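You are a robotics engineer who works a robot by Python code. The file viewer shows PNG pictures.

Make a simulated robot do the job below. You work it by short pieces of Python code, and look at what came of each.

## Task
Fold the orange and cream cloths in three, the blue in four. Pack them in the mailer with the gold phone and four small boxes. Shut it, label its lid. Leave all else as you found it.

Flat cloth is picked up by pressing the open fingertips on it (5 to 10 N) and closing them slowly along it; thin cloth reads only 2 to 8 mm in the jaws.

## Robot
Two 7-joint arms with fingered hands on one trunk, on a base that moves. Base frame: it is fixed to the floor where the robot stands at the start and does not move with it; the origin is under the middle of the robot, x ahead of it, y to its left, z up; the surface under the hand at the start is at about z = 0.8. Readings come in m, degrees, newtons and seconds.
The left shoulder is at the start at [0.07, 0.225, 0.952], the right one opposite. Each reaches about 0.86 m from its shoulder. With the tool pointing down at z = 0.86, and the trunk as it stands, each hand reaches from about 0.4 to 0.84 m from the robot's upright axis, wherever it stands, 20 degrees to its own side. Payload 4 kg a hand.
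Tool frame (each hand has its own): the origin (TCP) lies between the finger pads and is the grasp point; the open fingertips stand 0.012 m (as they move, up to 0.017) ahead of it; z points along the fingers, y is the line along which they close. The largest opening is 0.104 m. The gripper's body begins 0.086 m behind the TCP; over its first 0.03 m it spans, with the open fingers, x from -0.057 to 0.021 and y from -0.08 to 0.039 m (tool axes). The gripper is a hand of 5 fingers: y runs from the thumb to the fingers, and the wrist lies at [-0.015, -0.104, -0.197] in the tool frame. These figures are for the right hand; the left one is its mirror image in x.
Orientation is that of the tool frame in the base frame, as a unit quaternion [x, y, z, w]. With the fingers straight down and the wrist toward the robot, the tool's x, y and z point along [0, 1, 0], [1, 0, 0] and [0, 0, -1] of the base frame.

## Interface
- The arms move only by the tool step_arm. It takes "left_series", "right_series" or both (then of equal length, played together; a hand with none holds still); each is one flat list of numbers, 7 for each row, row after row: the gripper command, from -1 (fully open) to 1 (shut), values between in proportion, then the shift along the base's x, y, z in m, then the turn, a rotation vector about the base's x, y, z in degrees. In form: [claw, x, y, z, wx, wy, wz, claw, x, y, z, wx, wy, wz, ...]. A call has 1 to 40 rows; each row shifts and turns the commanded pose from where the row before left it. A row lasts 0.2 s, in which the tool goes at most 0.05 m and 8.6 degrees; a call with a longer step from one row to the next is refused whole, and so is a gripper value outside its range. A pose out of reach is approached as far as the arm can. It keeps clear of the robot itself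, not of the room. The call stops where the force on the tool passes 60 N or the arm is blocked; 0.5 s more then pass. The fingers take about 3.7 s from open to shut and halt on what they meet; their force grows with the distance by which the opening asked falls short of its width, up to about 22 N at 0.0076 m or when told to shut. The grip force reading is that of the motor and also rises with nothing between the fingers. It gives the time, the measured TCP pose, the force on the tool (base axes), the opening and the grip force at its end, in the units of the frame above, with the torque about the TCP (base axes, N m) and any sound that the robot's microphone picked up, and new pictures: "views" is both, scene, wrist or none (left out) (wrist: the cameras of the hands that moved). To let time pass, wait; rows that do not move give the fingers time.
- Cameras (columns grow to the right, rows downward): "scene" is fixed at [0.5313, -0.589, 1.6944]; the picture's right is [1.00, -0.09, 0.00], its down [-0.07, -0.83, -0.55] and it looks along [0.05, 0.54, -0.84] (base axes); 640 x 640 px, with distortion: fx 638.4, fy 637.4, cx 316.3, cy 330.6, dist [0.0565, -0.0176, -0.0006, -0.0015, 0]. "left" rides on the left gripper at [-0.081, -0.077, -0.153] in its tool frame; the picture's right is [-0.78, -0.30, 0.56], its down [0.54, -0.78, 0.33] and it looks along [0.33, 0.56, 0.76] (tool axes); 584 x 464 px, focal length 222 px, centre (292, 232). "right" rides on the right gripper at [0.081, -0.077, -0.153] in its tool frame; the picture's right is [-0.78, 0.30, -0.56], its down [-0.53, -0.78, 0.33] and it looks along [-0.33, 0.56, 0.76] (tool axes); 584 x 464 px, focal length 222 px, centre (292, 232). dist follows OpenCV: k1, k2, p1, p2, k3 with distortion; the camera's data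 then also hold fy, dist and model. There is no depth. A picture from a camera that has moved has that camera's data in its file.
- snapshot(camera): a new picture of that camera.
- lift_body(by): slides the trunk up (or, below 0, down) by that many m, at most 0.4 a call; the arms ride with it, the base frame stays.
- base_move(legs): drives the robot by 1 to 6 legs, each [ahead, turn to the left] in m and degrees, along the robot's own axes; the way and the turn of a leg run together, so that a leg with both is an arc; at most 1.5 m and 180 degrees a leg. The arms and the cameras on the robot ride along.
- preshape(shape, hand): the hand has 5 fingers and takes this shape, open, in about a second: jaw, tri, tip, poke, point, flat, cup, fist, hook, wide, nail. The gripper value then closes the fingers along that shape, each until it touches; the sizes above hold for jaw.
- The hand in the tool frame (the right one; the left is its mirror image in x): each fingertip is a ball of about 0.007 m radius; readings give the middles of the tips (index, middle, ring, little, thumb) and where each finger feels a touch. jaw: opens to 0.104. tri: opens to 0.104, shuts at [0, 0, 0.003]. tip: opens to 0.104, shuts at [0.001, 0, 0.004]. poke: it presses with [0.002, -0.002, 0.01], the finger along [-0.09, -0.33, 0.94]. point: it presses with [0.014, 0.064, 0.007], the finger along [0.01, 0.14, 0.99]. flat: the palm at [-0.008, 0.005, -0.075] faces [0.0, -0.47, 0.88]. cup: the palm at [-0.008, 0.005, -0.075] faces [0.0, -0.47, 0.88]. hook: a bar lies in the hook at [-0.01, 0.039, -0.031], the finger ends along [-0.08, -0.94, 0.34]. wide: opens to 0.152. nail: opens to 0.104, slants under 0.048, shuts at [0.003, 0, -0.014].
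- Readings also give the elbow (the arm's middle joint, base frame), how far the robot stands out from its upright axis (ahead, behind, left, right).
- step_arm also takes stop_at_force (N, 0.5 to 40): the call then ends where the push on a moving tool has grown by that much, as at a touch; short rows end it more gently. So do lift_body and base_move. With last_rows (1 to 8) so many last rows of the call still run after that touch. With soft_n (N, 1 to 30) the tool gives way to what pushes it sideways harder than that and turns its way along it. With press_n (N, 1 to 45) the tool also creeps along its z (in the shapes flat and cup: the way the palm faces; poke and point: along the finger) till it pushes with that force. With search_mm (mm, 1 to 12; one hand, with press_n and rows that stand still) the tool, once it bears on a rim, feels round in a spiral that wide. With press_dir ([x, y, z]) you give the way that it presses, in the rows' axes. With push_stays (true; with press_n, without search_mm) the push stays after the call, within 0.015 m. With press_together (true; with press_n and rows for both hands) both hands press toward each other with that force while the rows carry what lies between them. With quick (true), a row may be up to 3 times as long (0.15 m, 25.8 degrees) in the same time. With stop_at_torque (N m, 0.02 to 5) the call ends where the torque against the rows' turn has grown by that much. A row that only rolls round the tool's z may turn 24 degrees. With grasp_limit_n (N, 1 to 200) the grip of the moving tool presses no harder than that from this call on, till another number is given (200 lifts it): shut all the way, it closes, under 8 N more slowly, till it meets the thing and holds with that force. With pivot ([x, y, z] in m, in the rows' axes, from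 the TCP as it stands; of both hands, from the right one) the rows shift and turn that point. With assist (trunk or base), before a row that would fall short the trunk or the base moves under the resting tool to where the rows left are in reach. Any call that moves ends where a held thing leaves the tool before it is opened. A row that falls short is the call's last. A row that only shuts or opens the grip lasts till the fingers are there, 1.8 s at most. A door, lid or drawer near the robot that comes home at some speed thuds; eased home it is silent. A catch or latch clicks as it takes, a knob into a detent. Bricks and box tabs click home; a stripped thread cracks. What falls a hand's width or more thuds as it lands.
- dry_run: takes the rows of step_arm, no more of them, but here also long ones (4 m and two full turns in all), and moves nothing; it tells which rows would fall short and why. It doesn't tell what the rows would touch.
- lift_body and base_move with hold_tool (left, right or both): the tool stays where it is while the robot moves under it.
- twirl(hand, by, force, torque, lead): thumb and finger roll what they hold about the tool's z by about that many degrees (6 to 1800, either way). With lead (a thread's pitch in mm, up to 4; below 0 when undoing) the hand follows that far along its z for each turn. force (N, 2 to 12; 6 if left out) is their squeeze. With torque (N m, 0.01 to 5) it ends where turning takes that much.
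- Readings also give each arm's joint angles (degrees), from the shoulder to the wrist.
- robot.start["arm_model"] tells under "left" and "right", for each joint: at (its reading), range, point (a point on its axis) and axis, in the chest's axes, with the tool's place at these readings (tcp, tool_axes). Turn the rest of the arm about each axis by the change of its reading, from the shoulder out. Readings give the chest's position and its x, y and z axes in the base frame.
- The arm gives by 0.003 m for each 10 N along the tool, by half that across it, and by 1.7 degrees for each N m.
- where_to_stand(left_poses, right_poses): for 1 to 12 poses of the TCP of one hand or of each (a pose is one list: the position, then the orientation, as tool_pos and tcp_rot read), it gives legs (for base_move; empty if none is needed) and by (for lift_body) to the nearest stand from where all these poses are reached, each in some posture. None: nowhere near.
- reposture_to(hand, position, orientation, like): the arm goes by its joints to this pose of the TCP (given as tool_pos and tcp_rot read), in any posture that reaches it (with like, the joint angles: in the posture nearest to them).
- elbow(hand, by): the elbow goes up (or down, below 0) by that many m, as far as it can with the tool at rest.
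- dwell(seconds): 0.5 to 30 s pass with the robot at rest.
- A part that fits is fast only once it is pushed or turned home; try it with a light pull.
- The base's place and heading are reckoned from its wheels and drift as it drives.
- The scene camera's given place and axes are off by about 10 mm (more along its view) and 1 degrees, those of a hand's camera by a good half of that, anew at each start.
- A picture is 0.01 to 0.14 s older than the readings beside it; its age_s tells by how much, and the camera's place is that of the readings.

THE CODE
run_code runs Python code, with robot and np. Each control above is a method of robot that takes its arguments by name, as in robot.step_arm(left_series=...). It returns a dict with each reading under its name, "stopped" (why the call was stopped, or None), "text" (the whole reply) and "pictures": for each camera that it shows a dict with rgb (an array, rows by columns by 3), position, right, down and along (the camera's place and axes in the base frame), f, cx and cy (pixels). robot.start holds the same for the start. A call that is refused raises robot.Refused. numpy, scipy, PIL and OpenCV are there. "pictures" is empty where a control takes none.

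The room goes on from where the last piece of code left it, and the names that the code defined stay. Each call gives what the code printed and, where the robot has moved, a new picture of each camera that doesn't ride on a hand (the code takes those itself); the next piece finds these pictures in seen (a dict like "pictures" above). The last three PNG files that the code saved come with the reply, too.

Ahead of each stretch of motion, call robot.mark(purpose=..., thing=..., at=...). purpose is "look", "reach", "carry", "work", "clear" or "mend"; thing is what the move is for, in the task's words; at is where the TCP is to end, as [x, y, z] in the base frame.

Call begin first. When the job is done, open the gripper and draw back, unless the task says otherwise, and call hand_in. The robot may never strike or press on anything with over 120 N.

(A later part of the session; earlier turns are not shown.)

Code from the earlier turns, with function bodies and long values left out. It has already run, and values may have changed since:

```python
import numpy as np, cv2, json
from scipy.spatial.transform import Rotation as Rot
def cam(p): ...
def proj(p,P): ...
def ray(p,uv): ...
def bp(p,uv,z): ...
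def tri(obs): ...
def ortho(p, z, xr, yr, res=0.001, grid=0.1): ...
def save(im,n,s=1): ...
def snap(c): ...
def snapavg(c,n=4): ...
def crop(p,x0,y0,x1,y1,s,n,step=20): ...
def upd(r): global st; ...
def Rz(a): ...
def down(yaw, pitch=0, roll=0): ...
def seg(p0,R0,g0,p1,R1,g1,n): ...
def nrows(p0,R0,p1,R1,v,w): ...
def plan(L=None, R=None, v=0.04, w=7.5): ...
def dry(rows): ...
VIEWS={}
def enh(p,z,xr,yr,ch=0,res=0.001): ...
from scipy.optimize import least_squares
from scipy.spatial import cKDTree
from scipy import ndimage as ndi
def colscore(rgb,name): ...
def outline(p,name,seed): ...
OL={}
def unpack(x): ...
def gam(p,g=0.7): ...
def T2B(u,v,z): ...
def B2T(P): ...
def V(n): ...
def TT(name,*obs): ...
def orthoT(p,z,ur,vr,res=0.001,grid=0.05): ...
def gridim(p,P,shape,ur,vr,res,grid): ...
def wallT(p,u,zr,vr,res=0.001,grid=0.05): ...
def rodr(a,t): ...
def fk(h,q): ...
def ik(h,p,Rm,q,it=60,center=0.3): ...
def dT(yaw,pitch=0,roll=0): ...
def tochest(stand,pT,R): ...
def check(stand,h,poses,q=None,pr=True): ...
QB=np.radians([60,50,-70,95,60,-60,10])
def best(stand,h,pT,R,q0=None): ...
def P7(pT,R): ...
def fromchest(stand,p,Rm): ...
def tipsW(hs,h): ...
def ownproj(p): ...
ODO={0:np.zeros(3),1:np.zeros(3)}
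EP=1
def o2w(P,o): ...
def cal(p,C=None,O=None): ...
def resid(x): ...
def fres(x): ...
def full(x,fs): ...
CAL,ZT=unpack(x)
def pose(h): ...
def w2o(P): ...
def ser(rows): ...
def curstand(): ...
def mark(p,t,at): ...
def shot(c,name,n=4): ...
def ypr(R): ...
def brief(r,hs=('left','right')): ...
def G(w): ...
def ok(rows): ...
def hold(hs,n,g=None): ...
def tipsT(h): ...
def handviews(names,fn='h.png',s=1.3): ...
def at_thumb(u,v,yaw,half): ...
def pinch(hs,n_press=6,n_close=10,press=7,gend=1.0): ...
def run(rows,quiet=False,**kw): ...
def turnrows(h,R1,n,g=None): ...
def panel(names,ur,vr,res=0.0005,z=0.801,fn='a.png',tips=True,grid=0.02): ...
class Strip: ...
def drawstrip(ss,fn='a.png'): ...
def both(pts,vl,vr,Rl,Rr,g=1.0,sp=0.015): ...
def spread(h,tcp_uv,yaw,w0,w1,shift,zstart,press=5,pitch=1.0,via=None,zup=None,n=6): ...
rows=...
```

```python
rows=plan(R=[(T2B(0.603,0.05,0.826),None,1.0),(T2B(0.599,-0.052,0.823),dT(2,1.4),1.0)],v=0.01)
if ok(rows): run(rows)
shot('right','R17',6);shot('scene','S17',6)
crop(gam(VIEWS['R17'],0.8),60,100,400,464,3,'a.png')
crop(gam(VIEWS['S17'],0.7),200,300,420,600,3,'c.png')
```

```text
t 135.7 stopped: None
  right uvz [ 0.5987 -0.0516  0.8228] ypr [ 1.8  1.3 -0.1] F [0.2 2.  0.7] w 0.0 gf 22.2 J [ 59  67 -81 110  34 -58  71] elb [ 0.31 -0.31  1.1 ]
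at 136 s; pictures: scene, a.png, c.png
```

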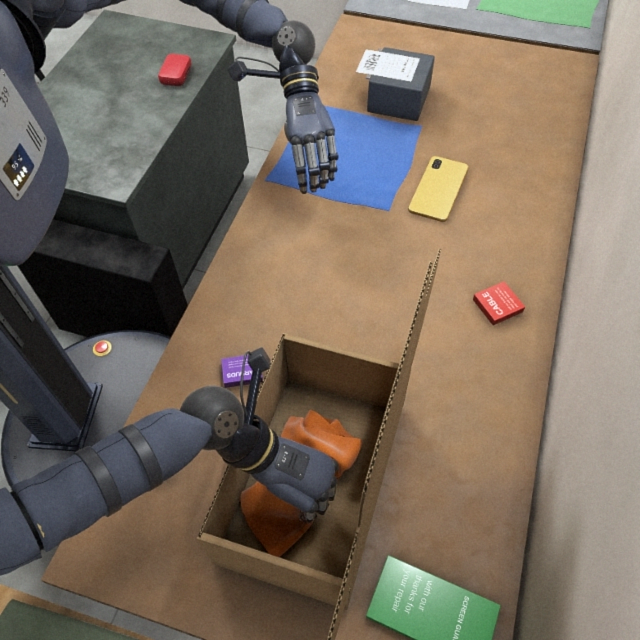

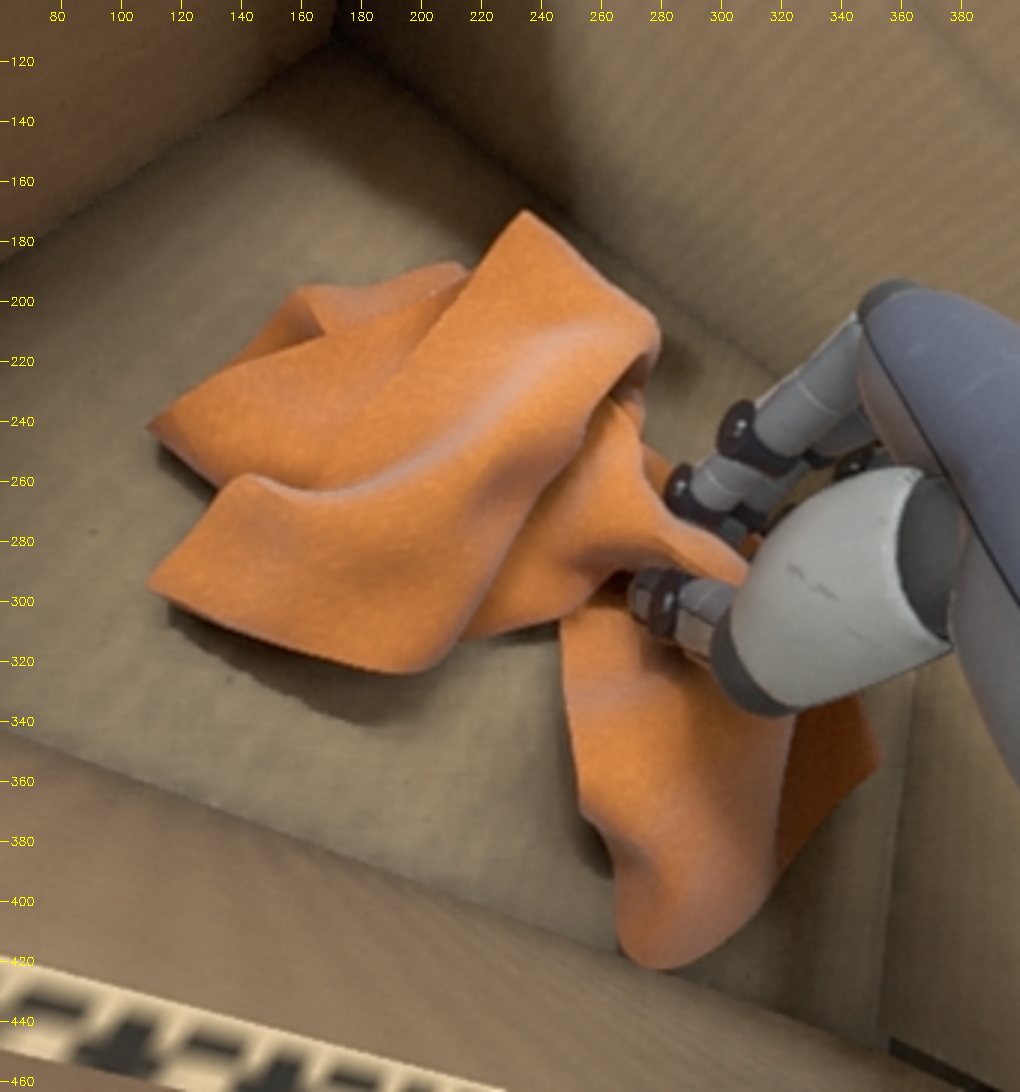

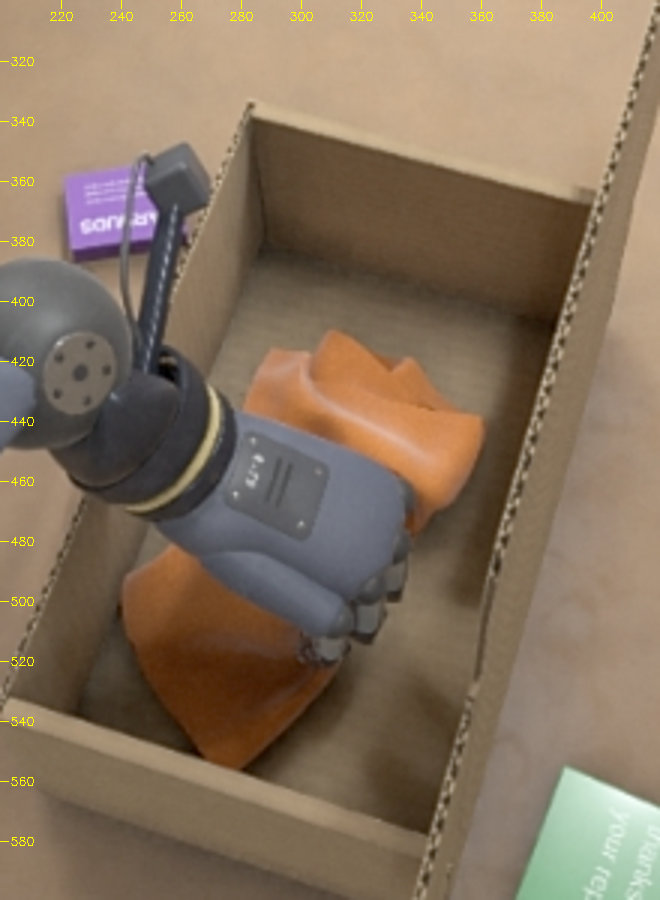

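```python
run(plan(R=[(T2B(0.599,-0.052,0.818),None,1.0,0.005)]),quiet=True)
run(hold(['right'],4),press_n=7)
run(hold(['right'],3,G(0.075)),press_n=7);print(tipsT('right'))
mark('clear','orange cloth',T2B(0.56,-0.04,1.0))
run(plan(R=[(T2B(0.598,-0.052,0.86),None,None,0.015),(T2B(0.59,-0.052,0.95),None,None),(T2B(0.52,-0.05,1.0),None,None)]))
shot('right','R18',6);shot('scene','S18',6)
crop(gam(VIEWS['R18'],0.8),60,100,400,464,3,'a.png')
crop(gam(VIEWS['S18'],0.7),200,300,420,600,3,'c.png')
```

```text
t 137.3 stopped: None
  right uvz [ 0.5996 -0.0526  0.8184] ypr [ 1.8  1.4 -0.2] F [-0.9  0.5  6.7] w 0.0 gf 21.7 J [ 58  67 -81 110  34 -58  71] elb [ 0.32 -0.31  1.1 ]
  | left_mean force: [-1.55, -1.2, -0.19]
  | right_mean force: [-0.15, 0.96, 5.69]
t 139.0 stopped: None
  right uvz [ 0.5996 -0.0515  0.8167] ypr [ 1.9  1.5 -0.2] F [-0.7  0.1  5.8] w 0.0657 gf 4.0 J [ 58  66 -81 110  33 -58  72] elb [ 0.32 -0.31  1.1 ]
  | left_mean force: [-1.03, -1.62, -0.45]
  | right_mean force: [-0.8, 0.51, 3.7]
[[ 0.6354 -0.0443  0.8135]
 [ 0.6465 -0.0609  0.8146]
 [ 0.641  -0.0786  0.8181]
 [ 0.6395 -0.0923  0.8289]
 [ 0.5633 -0.053   0.8112]]
t 141.8 stopped: None
  right uvz [ 0.5197 -0.0512  0.996 ] ypr [ 1.8  1.7 -0.2] F [ 0.4 -0.  -0.2] w 0.0755 gf 0.1 J [ 72  79 -67 134  56 -81  67] elb [ 0.27 -0.35  1.16]
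at 142 s; pictures: scene, a.png, c.png
```

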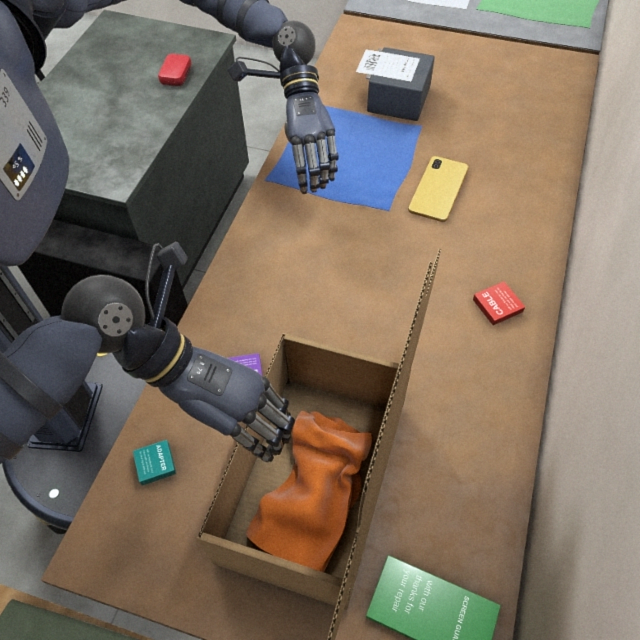

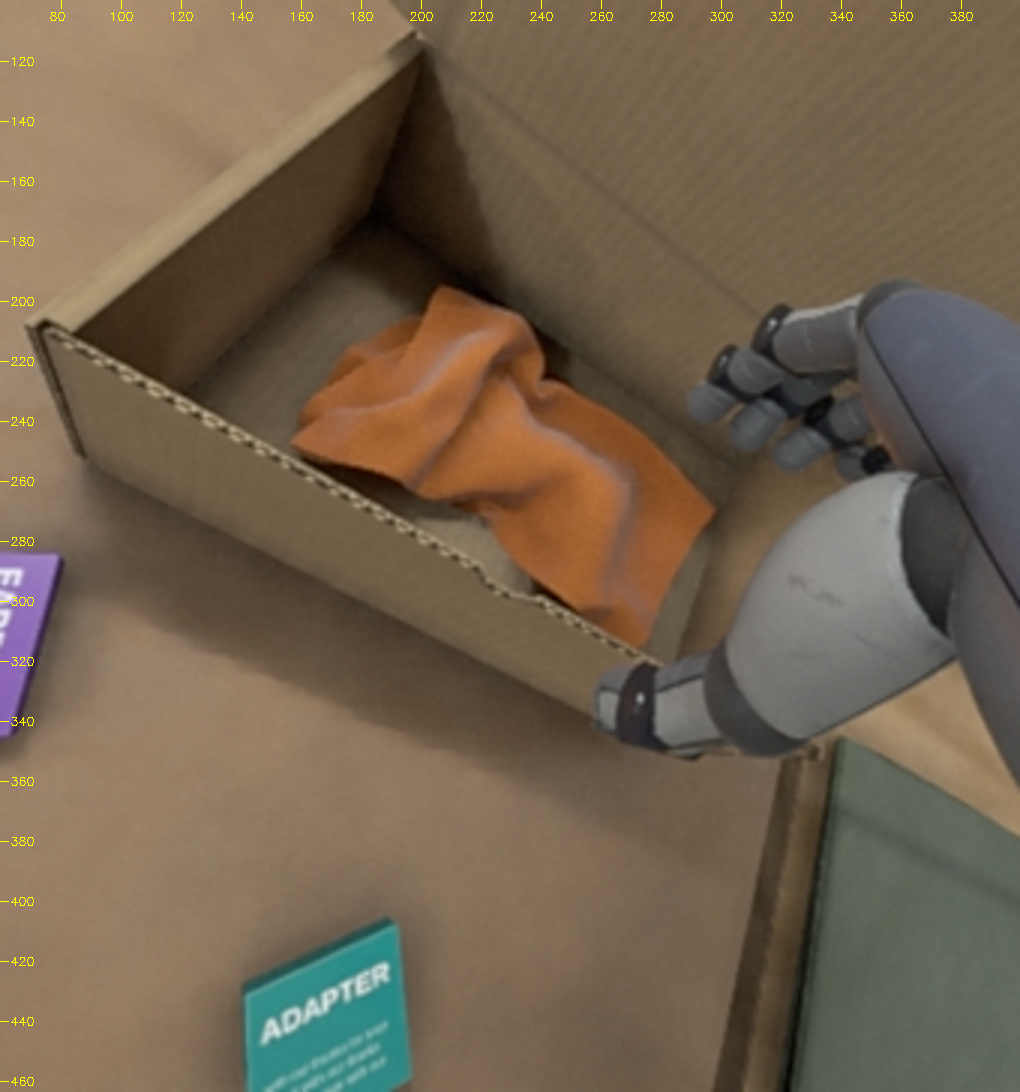

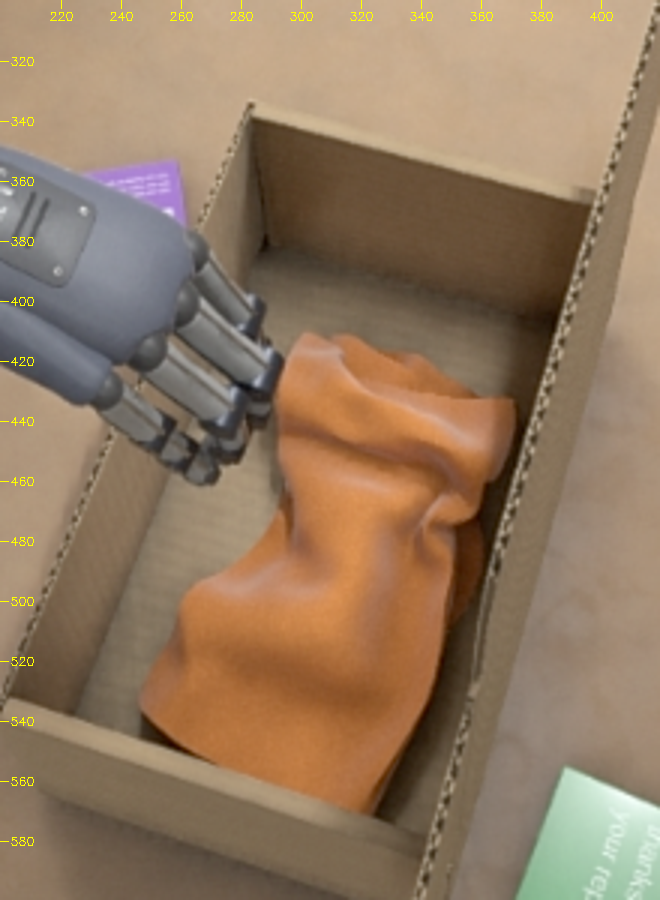

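```python
cs=curstand()
for hd in(22,28,34):
    s=(cs[0],cs[1],hd,cs[3]);print(hd)
    check(s,'right',[((0.4425,0.545,0.812),dT(20)),((0.54,0.53,0.93),dT(20)),((0.44,0.53,0.83),dT(20,30))],QB)
    check(s,'left',[((0.447,0.705,0.812),dT(-20)),((0.54,0.69,0.93),dT(-20)),((0.44,0.69,0.83),dT(-20,30))],QB)
crop(gam(VIEWS['L7'],0.8),370,0,520,130,6,'a.png')
```

```text
22
right [0.442 0.545 0.812] m 4 j2 q [ 64. -19. -85.  55.  26. -79.  81.] elb [0.36 0.19 1.04] wr [0.35 0.5  1.01] wr_c [ 0.45  0.19 -0.16]
right [0.54 0.53 0.93] m 10 j2 q [ 81. -13. -85.  52.  44. -77.  71.] elb [0.41 0.17 1.13] wr [0.45 0.48 1.13] wr_c [ 0.53  0.14 -0.05]
right [0.44 0.53 0.83] m 9 j2 q [ 56. -14. -95.  71.  -9. -88.  96.] elb [0.36 0.16 1.  ] wr [0.27 0.45 0.95] wr_c [ 0.36  0.18 -0.22]
left [0.447 0.705 0.812] m 65 j6 q [ 56.  54. -64.  70.  95. -50. -39.] elb [0.06 0.69 1.06] wr [0.35 0.75 1.01] wr_c [ 0.55  0.43 -0.16]
left [0.54 0.69 0.93] m 52 j6 q [ 74.  41. -65.  56.  92. -63. -34.] elb [0.15 0.67 1.11] wr [0.45 0.74 1.13] wr_c [ 0.63  0.38 -0.05]
left [0.44 0.69 0.83] m 42 j5 q [ 25.  55. -31.  77. 122. -38. -72.] elb [-0.02  0.67  1.  ] wr [0.27 0.77 0.95] wr_c [ 0.47  0.48 -0.22]
28
right [0.442 0.545 0.812] m 13 j2 q [ 63. -10. -83.  64.  24. -83.  84.] elb [0.39 0.19 1.03] wr [0.35 0.5  1.01] wr_c [ 0.47  0.14 -0.16]
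right [0.54 0.53 0.93] m 20 j2 q [ 81.  -3. -84.  62.  43. -81.  75.] elb [0.44 0.17 1.12] wr [0.45 0.48 1.13] wr_c [ 0.54  0.08 -0.05]
right [0.44 0.53 0.83] m 15 j2 q [ 59.  -8. -96.  77.  -6. -93. 100.] elb [0.39 0.17 1.  ] wr [0.27 0.45 0.95] wr_c [ 0.37  0.14 -0.22]
left [0.447 0.705 0.812] m 61 j4 q [ 60.  44. -65.  63.  93. -53. -41.] elb [0.06 0.67 1.05] wr [0.35 0.75 1.01] wr_c [ 0.59  0.37 -0.16]
left [0.54 0.69 0.93] m 44 j4 q [ 77.  29. -66.  46.  92. -64. -39.] elb [0.15 0.65 1.11] wr [0.45 0.74 1.13] wr_c [ 0.67  0.31 -0.05]
left [0.44 0.69 0.83] m 47 j5 q [ 35.  47. -38.  72. 117. -41. -71.] elb [-0.02  0.66  0.99] wr [0.27 0.77 0.95] wr_c [ 0.52  0.42 -0.22]
34
right [0.442 0.545 0.812] m 21 j2 q [ 62.  -2. -81.  71.  24. -87.  87.] elb [0.41 0.19 1.02] wr [0.35 0.5  1.01] wr_c [ 0.48  0.09 -0.16]
right [0.54 0.53 0.93] m 29 j2 q [ 80.   6. -83.  71.  43. -85.  79.] elb [0.47 0.17 1.12] wr [0.45 0.48 1.13] wr_c [ 0.55  0.03 -0.05]
right [0.44 0.53 0.83] m 18 j6 q [ 61.  -1. -97.  83.  -4. -97. 103.] elb [0.41 0.18 1.01] wr [0.27 0.45 0.95] wr_c [ 0.39  0.1  -0.22]
left [0.447 0.705 0.812] m 53 j4 q [ 63.  33. -66.  55.  92. -55. -45.] elb [0.06 0.66 1.05] wr [0.35 0.75 1.01] wr_c [ 0.63  0.31 -0.16]
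left [0.54 0.69 0.93] m 29 j4 q [ 80.  15. -67.  31.  93. -65. -46.] elb [0.16 0.61 1.12] wr [0.45 0.74 1.13] wr_c [ 0.7   0.24 -0.05]
left [0.44 0.69 0.83] m 50 j5 q [ 42.  39. -42.  66. 114. -44. -71.] elb [-0.01  0.64  0.98] wr [0.27 0.77 0.95] wr_c [ 0.56  0.37 -0.22]
at 142 s; pictures: a.png
```

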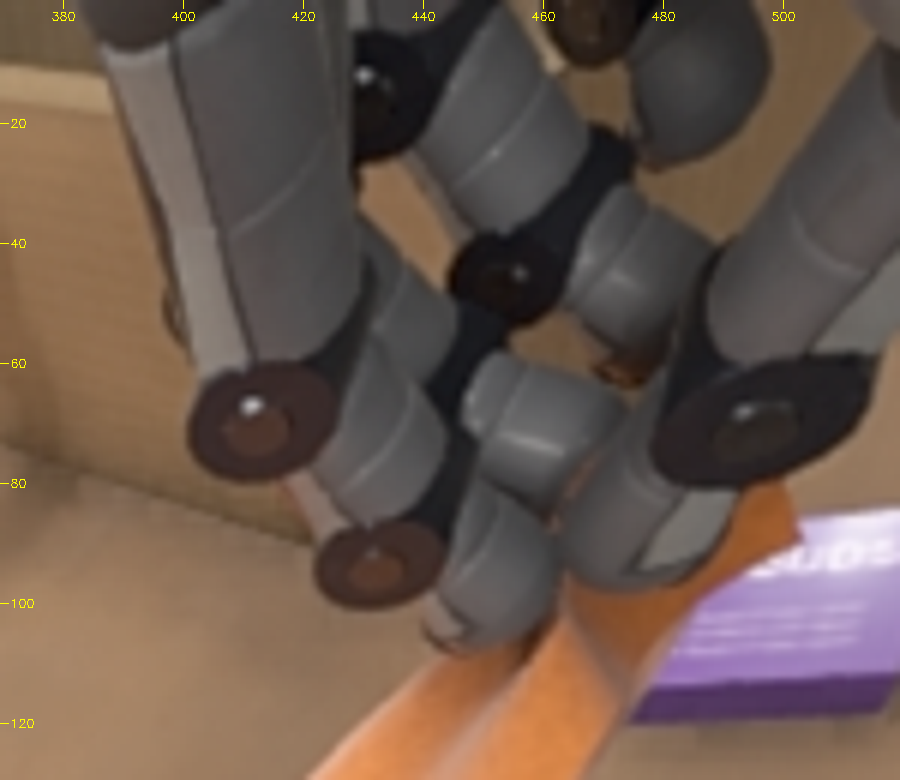

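```python
def newepoch():
    global EP
    ODO[EP+1]=ODO[EP].copy();EP+=1
def drive(legs,**kw):
    r=upd(robot.base_move(legs=legs,**kw));newepoch();brief(r,[]);print('stand',np.round(curstand(),3));return r
def reloc_outline(items):
    # items: (view name, pixel outline, reference world xy points)
    def res(d,raw=False):
        O=dict(ODO);O[EP]=d;out=[]
        for nm,uv,ref in items:
            refs=ndi.uniform_filter1d(ref,9,axis=0,mode='wrap');T=cKDTree(refs)
            tg=np.roll(refs,-8,0)-np.roll(refs,8,0);tg/=np.linalg.norm(tg,axis=1,keepdims=True)+1e-9;nr=np.c_[-tg[:,1],tg[:,0]]
            P=bp(cal(VIEWS[nm],CAL,O),uv[::8],ZT)[:,:2];dd,i=T.query(P);out.append(((P-refs[i])*nr[i]).sum(1)/0.001)
        return np.concatenate(out)
    d=ODO[EP].copy()
    for fs in(4,1): d=least_squares(res,d,loss='cauchy',f_scale=fs,x_scale=0.01).x
    print('odo',ODO[EP],'->',d,'median mm',np.median(abs(res(d))));ODO[EP]=d
BLUEREF=bp(V('S2'),OL['S2','blue'],ZT)[:,:2]
mark('reach','blue cloth',T2B(0.4425,0.545,0.812))
drive([[0,17]])
rows=plan(L=[(T2B(0.38,0.66,0.96),dT(-35,8),G(0.04)),(T2B(0.44,0.70,0.95),dT(-20,1),G(0.04))],R=[(T2B(0.48,0.30,0.99),dT(20,1),G(0.04)),(T2B(0.44,0.52,0.95),dT(20,1),G(0.04))],v=0.04)
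if ok(rows):
    run(rows);shot('left','L19');shot('right','R19');handviews(['L19','R19'])
    reloc_outline([(n,outline(VIEWS[n],'blue',T2B(0.42,0.61,0.8))[0],BLUEREF) for n in('L19','R19')])
    print(B2T(pose('left')[0]),B2T(pose('right')[0]))
```

```text
t 143.6 stopped: None
stand [ 0.006  0.15  29.502  1.173]
t 146.5 stopped: None
  left uvz [0.4402 0.6994 0.9502] ypr [-20.2   0.8   0. ] F [-0.2  0.7 -1.1] w 0.0391 gf 0.0 J [ 74  48 -68  73  95 -63 -30] elb [0.04 0.69 1.12]
  right uvz [0.4403 0.5197 0.9493] ypr [20.   0.9  0.3] F [-0.3 -0.3  1.1] w 0.0389 gf 0.1 J [ 80  -2 -83  82  41 -96  88] elb [0.44 0.18 1.12]
odo [-0.0031  0.0015 -0.0087] -> [-0.0023  0.0023 -0.0059] median mm 0.24590725908251765
[0.4386 0.7016 0.9502] [0.4392 0.5219 0.9493]
at 147 s; pictures: scene, h.png
```

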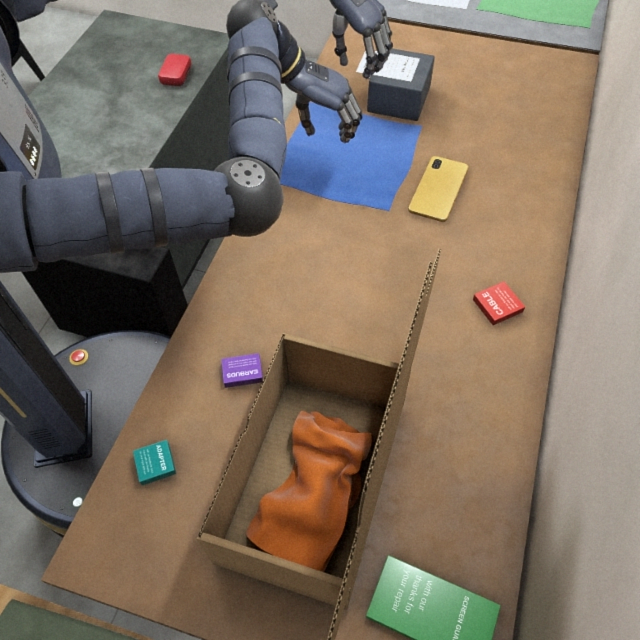

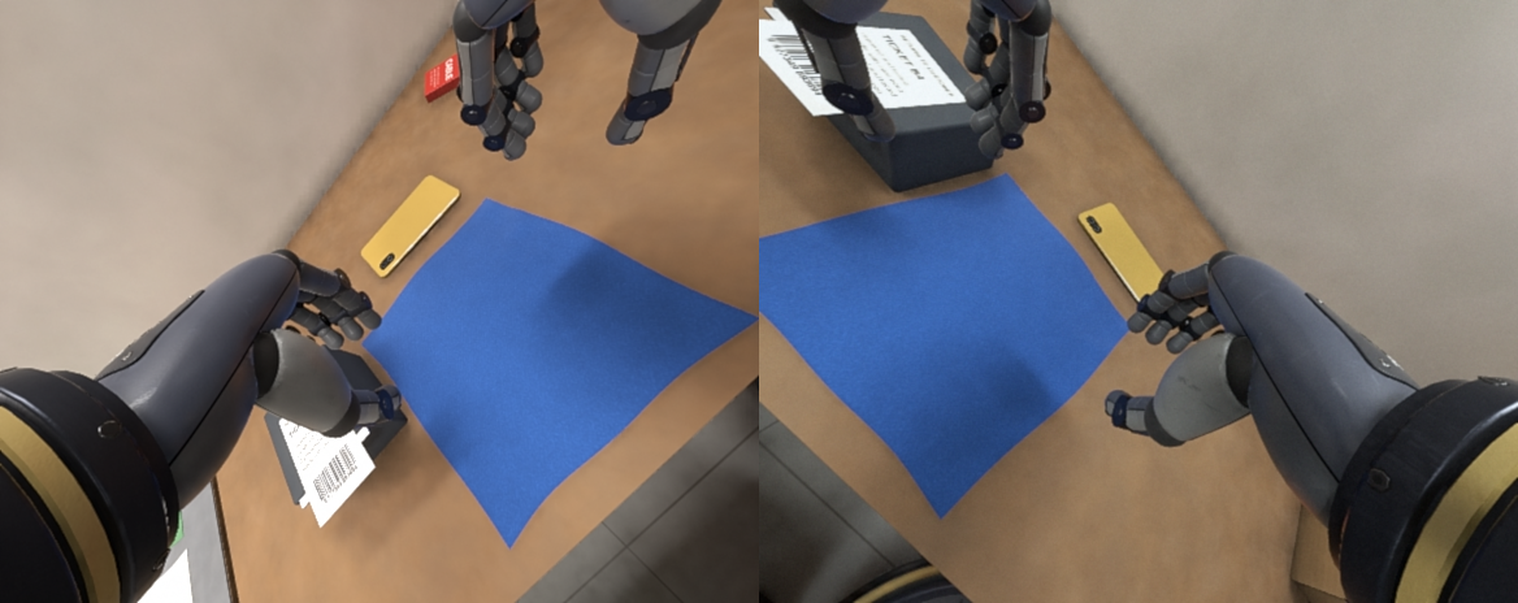

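```python
shot('left','L19',10);shot('right','R19',10)
crop(VIEWS['L19'],190,255,330,420,6,'a.png')
crop(gam(VIEWS['R19'],0.8),0,0,220,160,5,'b.png')
crop(VIEWS['S2'],345,35,445,130,9,'c.png',10)
```

```text
at 147 s; pictures: a.png, b.png, c.png
```

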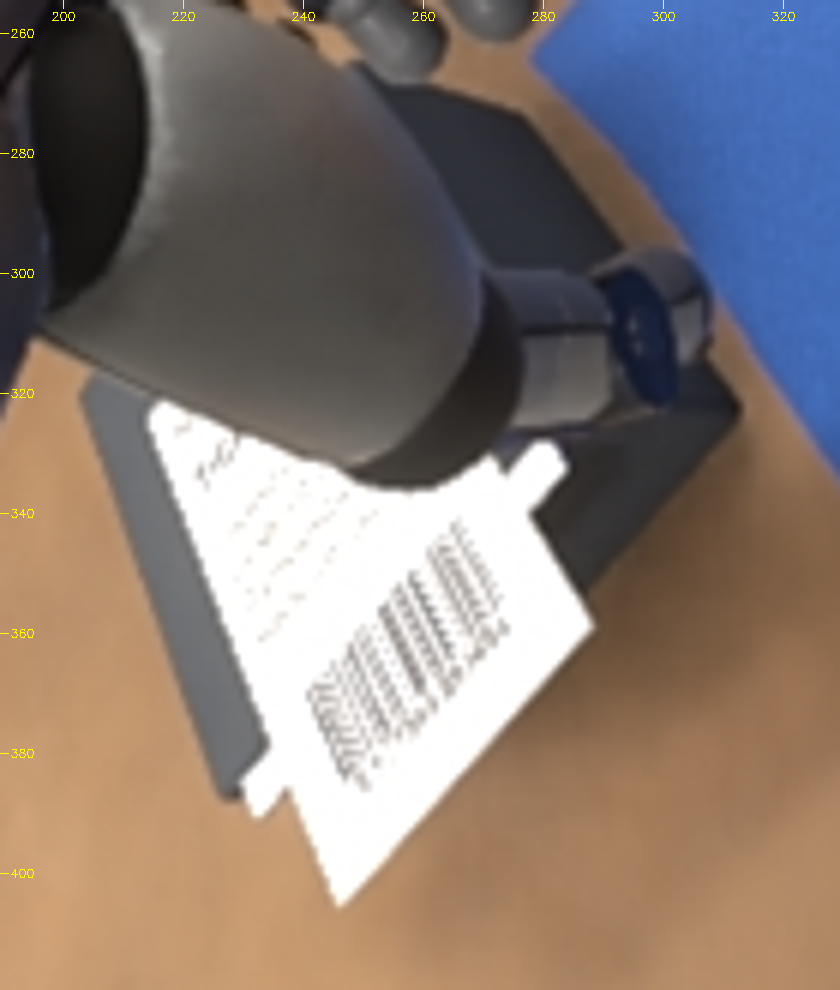

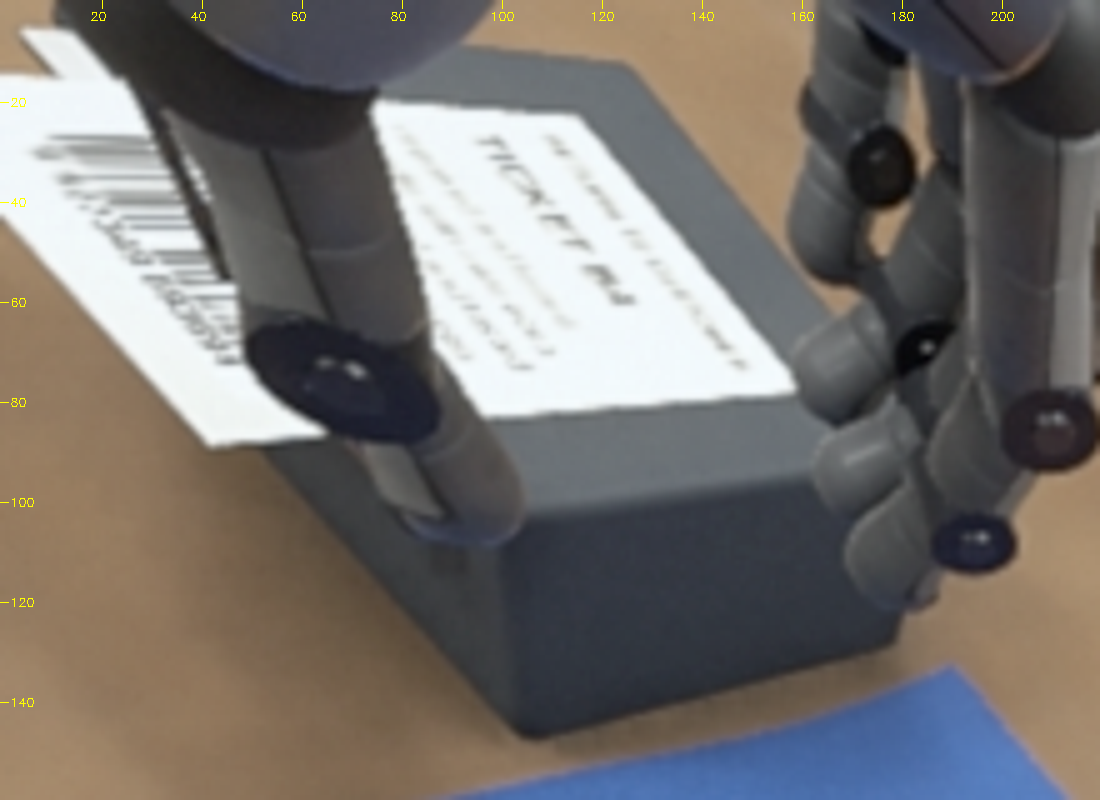

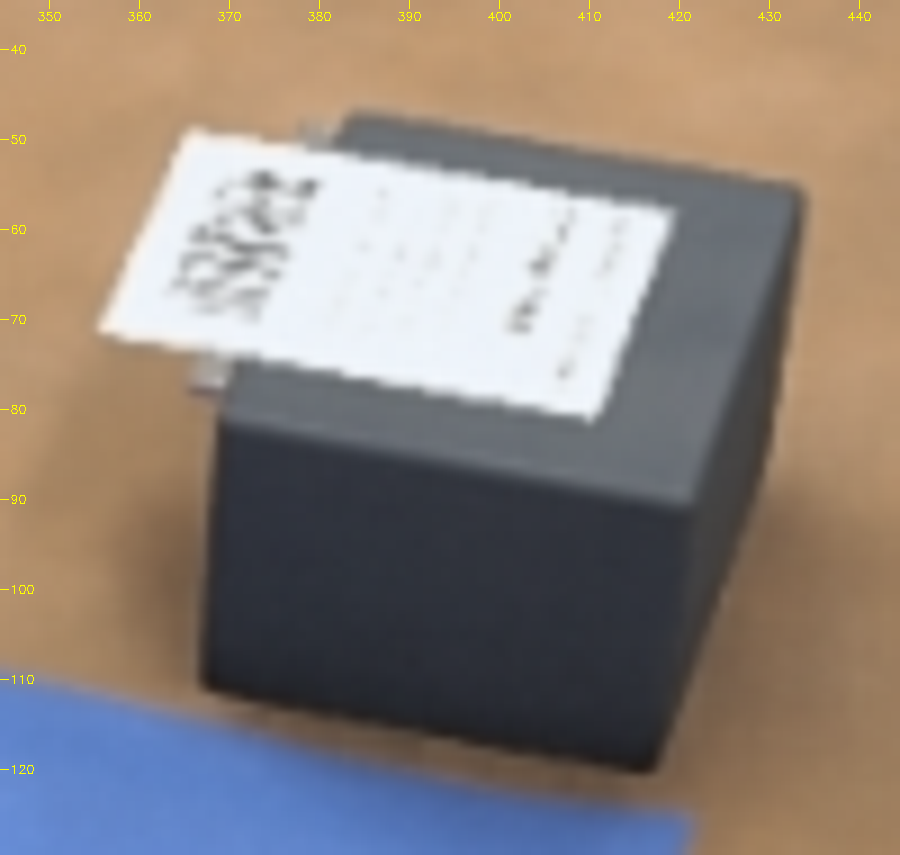

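```python
LNR=TT('label near right',('S2',(355.3,71.3)),('L19',(288.5,359)),('R19',(41,89)))
LNL=TT('label near left',('S2',(365.3,48.8)),('L19',(246,405.5)))
LFR=TT('label far right',('S2',(410.5,81.5)),('R19',(159.5,78)))
LFL=TT('label far left',('S2',(419.7,57.8)),('R19',(115,22.5)),('L19',(213.5,323)))
TT('stand top far left',('S2',(434,55.3)),('R19',(125,12)),('L19',(202.5,320)))
print(B2T(bp(V('R19'),[(105,147.5),(179,127)],0.7995)))
mark('reach','blue cloth',T2B(0.4425,0.542,0.812))
rows=plan(L=[(T2B(0.447,0.704,0.86),dT(-20,1),None),(T2B(0.447,0.704,0.816),None,None,0.015)],R=[(T2B(0.4425,0.541,0.86),dT(20,1),None),(T2B(0.4425,0.541,0.816),None,None,0.015)],v=0.03)
if ok(rows):
    run(rows);run(hold(['left','right'],4),press_n=10);print(tipsT('left'),tipsT('right'))
```

```text
label near right [0.4152 0.7878 0.8725] [0.0001 0.0003 0.0003]
label near left [0.415  0.8633 0.8739] [0.0001 0.0001]
label far right [0.5301 0.7888 0.8725] [0.0006 0.0006]
label far left [0.5304 0.8638 0.8754] [0.0004 0.0013 0.0012]
stand top far left [0.5559 0.8851 0.8721] [0.0005 0.0007 0.0005]
[[0.4505 0.7684 0.7995]
 [0.5593 0.7707 0.7995]]
t 148.5 stopped: None
  left uvz [0.4471 0.7041 0.8152] ypr [-20.    0.9  -0. ] F [ 1.   0.5 -0.3] w 0.0391 gf 0.0 J [ 62  42 -68  62  95 -52 -42] elb [0.06 0.67 1.06]
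  right uvz [0.4423 0.5412 0.8156] ypr [20.   1.1 -0.2] F [-1.4 -1.8  0.8] w 0.0389 gf 0.0 J [ 70  -7 -93  68  33 -82  92] elb [0.41 0.19 1.06]
t 149.5 stopped: None
  left uvz [0.447  0.7042 0.8131] ypr [-19.6   1.1   0.2] F [0.8 1.3 8.6] w 0.0402 gf 0.1 J [ 61  41 -68  62  95 -51 -42] elb [0.06 0.67 1.06]
  right uvz [0.4419 0.5413 0.8127] ypr [20.  1.  0.] F [-1.1 -1.   9.6] w 0.0396 gf 0.1 J [ 69  -7 -93  67  33 -81  92] elb [0.41 0.19 1.06]
  | left_mean force: [0.87, 0.62, 5.64]
  | right_mean force: [-1.62, -0.81, 6.02]
[[0.4703 0.6894 0.8096]
 [0.4765 0.7055 0.8098]
 [0.4831 0.7202 0.8137]
 [0.4899 0.7351 0.8251]
 [0.4209 0.7152 0.8096]] [[0.4649 0.5559 0.8094]
 [0.471  0.5404 0.8095]
 [0.4775 0.5241 0.8137]
 [0.4839 0.5112 0.8247]
 [0.4162 0.5317 0.8096]]
at 150 s; pictures: scene
```

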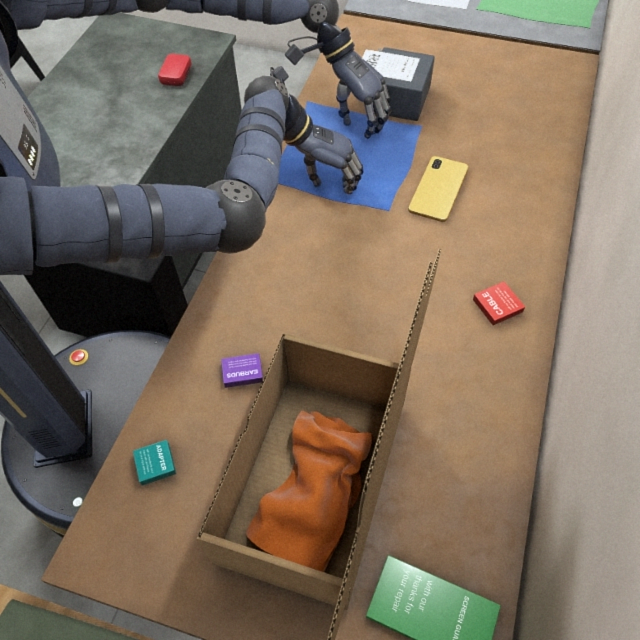

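```python
mark('work','blue cloth',T2B(0.45,0.53,0.945))
r=run(hold(['left','right'],2,1.0),press_n=10)
if not r['stopped']:
    rows=plan(L=[(T2B(0.447,0.703,0.83),None,1.0,0.009),(T2B(0.452,0.695,0.90),None,1.0)],R=[(T2B(0.4425,0.541,0.83),None,1.0,0.009),(T2B(0.448,0.534,0.90),None,1.0)],v=0.016)
    run(rows)
shot('left','L20');shot('right','R20');handviews(['L20','R20'])
```

```text
t 152.4 stopped: None
  left uvz [0.4469 0.703  0.8116] ypr [-19.8   1.4   0.3] F [-2.   0.   8.4] w 0.0 gf 22.0 J [ 61  41 -67  62  95 -51 -42] elb [0.06 0.67 1.05]
  right uvz [0.4415 0.5407 0.8117] ypr [20.   1.2 -0.1] F [-2.3 -1.4  9.8] w 0.0 gf 22.4 J [ 69  -7 -93  67  32 -81  92] elb [0.41 0.19 1.06]
  | left_mean force: [-1.68, 0.77, 8.51]
  | right_mean force: [-2.1, -0.88, 8.57]
t 155.0 stopped: None
  left uvz [0.4521 0.6956 0.8938] ypr [-19.8   1.2  -0. ] F [-0.7 -0.9 -1.6] w 0.0 gf 22.0 J [ 68  44 -66  70  92 -58 -33] elb [0.05 0.69 1.09]
  right uvz [0.4491 0.5345 0.8941] ypr [20.   1.1 -0.2] F [ 0.6 -1.1 -1.1] w 0.0 gf 22.0 J [ 76  -4 -88  76  38 -89  89] elb [0.43 0.18 1.1 ]
at 156 s; pictures: scene, h.png
```

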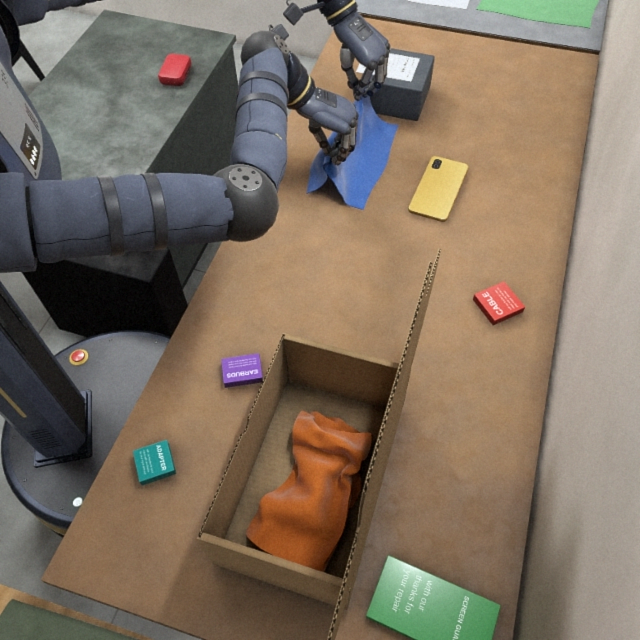

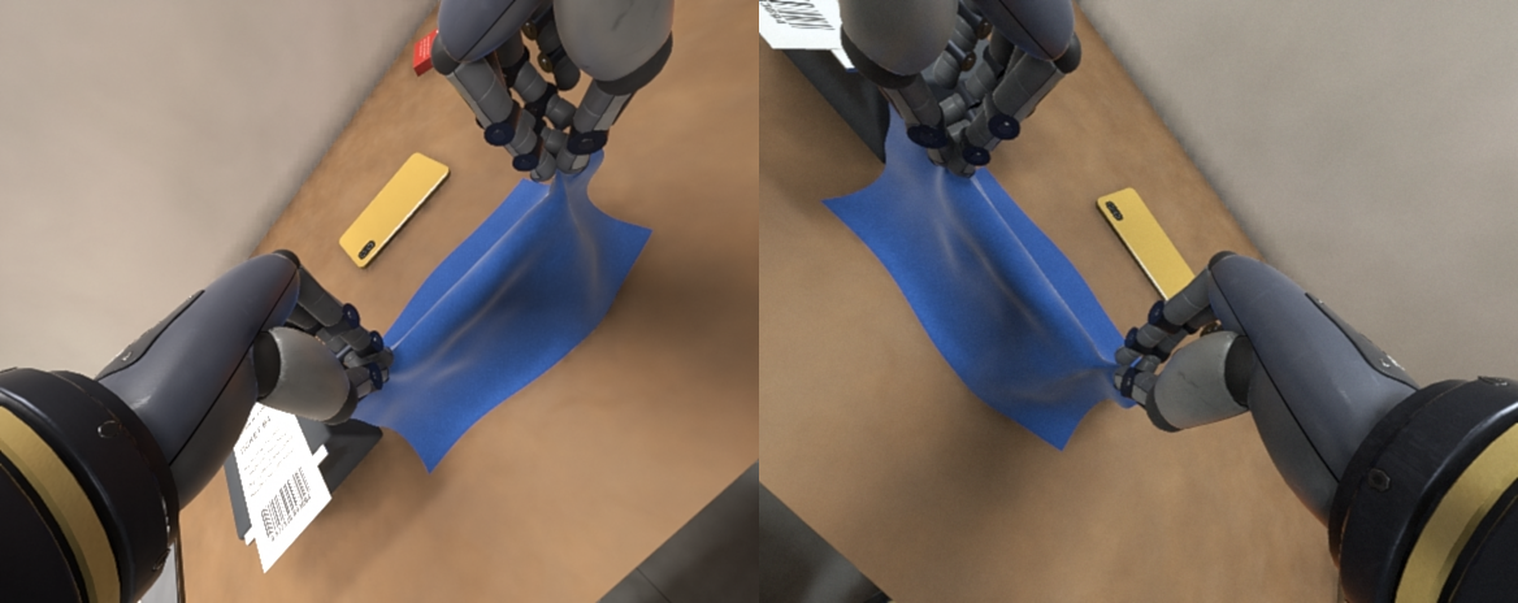

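```python
mark('work','blue cloth',T2B(0.42,0.50,0.82))
pts=[(0.46,0.955,1,0.02),(0.555,0.945,1,0.02),(0.555,0.915,1,0.012),(0.53,0.89,5,0.012),(0.48,0.852,15,0.012),(0.43,0.826,25,0.012),(0.415,0.819,28,0.008)]
vs=[0.525,0.505,0.505,0.505,0.505,0.505,0.505]
rows=plan(L=[(T2B(u+0.003,v+0.161,z),dT(-20,0)*Rot.identity() if p==0 else Rot.from_rotvec(T2B(0,-1,0)*np.radians(p))*dT(-20),1.0,s) for (u,z,p,s),v in zip(pts,vs)],
          R=[(T2B(u,v,z),Rot.from_rotvec(T2B(0,-1,0)*np.radians(p))*dT(20),1.0,s) for (u,z,p,s),v in zip(pts,vs)])
print(len(rows['left']))
if ok(rows):
    run(rows);print(tipsT('left'),tipsT('right'))
    shot('left','L20');shot('right','R20');handviews(['L20','R20'])
```

```text
29
t 161.8 stopped: None
  left uvz [0.418  0.6675 0.8192] ypr [-17.7  26.4   9.3] F [ 0.8 -1.4 -0.2] w 0.0 gf 22.2 J [ 37  54 -52  86 107 -24 -61] elb [-0.06  0.67  1.01]
  right uvz [0.4143 0.5063 0.8197] ypr [17.8 26.9 -9.2] F [ 1.  -1.   1.2] w 0.0 gf 21.7 J [  59   -8  -98   79   -1 -102   95] elb [0.38 0.19 1.  ]
[[0.4136 0.6632 0.8141]
 [0.4236 0.6798 0.8179]
 [0.425  0.6932 0.8227]
 [0.4275 0.708  0.8373]
 [0.4106 0.6725 0.8141]] [[0.4126 0.5119 0.816 ]
 [0.4164 0.4957 0.8178]
 [0.4234 0.4804 0.8242]
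 [0.4227 0.4673 0.8377]
 [0.4086 0.5043 0.8167]]
at 162 s; pictures: scene, h.png
```

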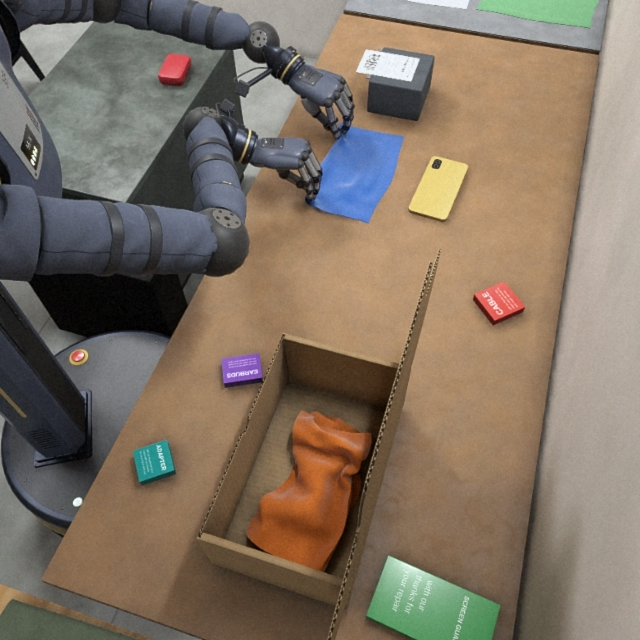

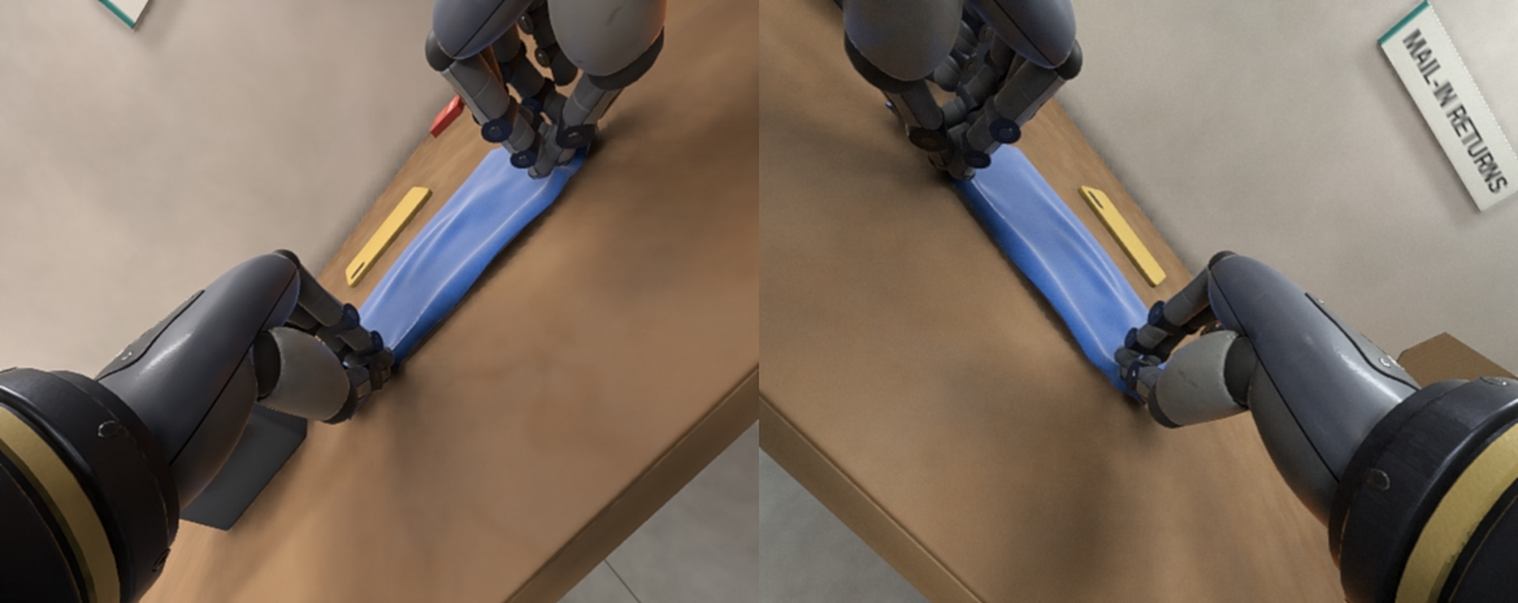

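```python
mark('clear','blue cloth',T2B(0.40,0.49,0.94))
rows={h:[[G(0.032),*T2B(-0.001,0,0.0012),0,0,0] for i in range(6)]+[[G(0.036),*T2B(-0.006,0,0.012),0,0,0] for i in range(2)] for h in('left','right')}
run(rows,quiet=True)
run(plan(L=[(T2B(0.41,0.68,0.95),dT(-20,1),G(0.04))],R=[(T2B(0.42,0.49,0.95),dT(20,1),G(0.04))],v=0.03))
shot('left','L21');shot('right','R21');shot('scene','S21');handviews(['L21','R21'])
save(np.hstack([orthoT(V(n),0.803,(0.34,0.62),(0.42,0.78),0.0007) for n in('S21','L21','R21')]),'a.png')
```

```text
t 166.1 stopped: None
  left uvz [0.4114 0.6799 0.9496] ypr [-19.9   1.4  -0.3] F [-0.1 -0.7 -0.1] w 0.0393 gf 0.1 J [ 69  53 -64  84  92 -62 -25] elb [0.01 0.7  1.11]
  right uvz [0.4208 0.4897 0.9495] ypr [20.   1.1  0. ] F [-0.4  0.2  0.3] w 0.0391 gf 0.0 J [  72    0  -76   92   32 -105   86] elb [0.44 0.16 1.07]
at 166 s; pictures: scene, h.png, a.png
```

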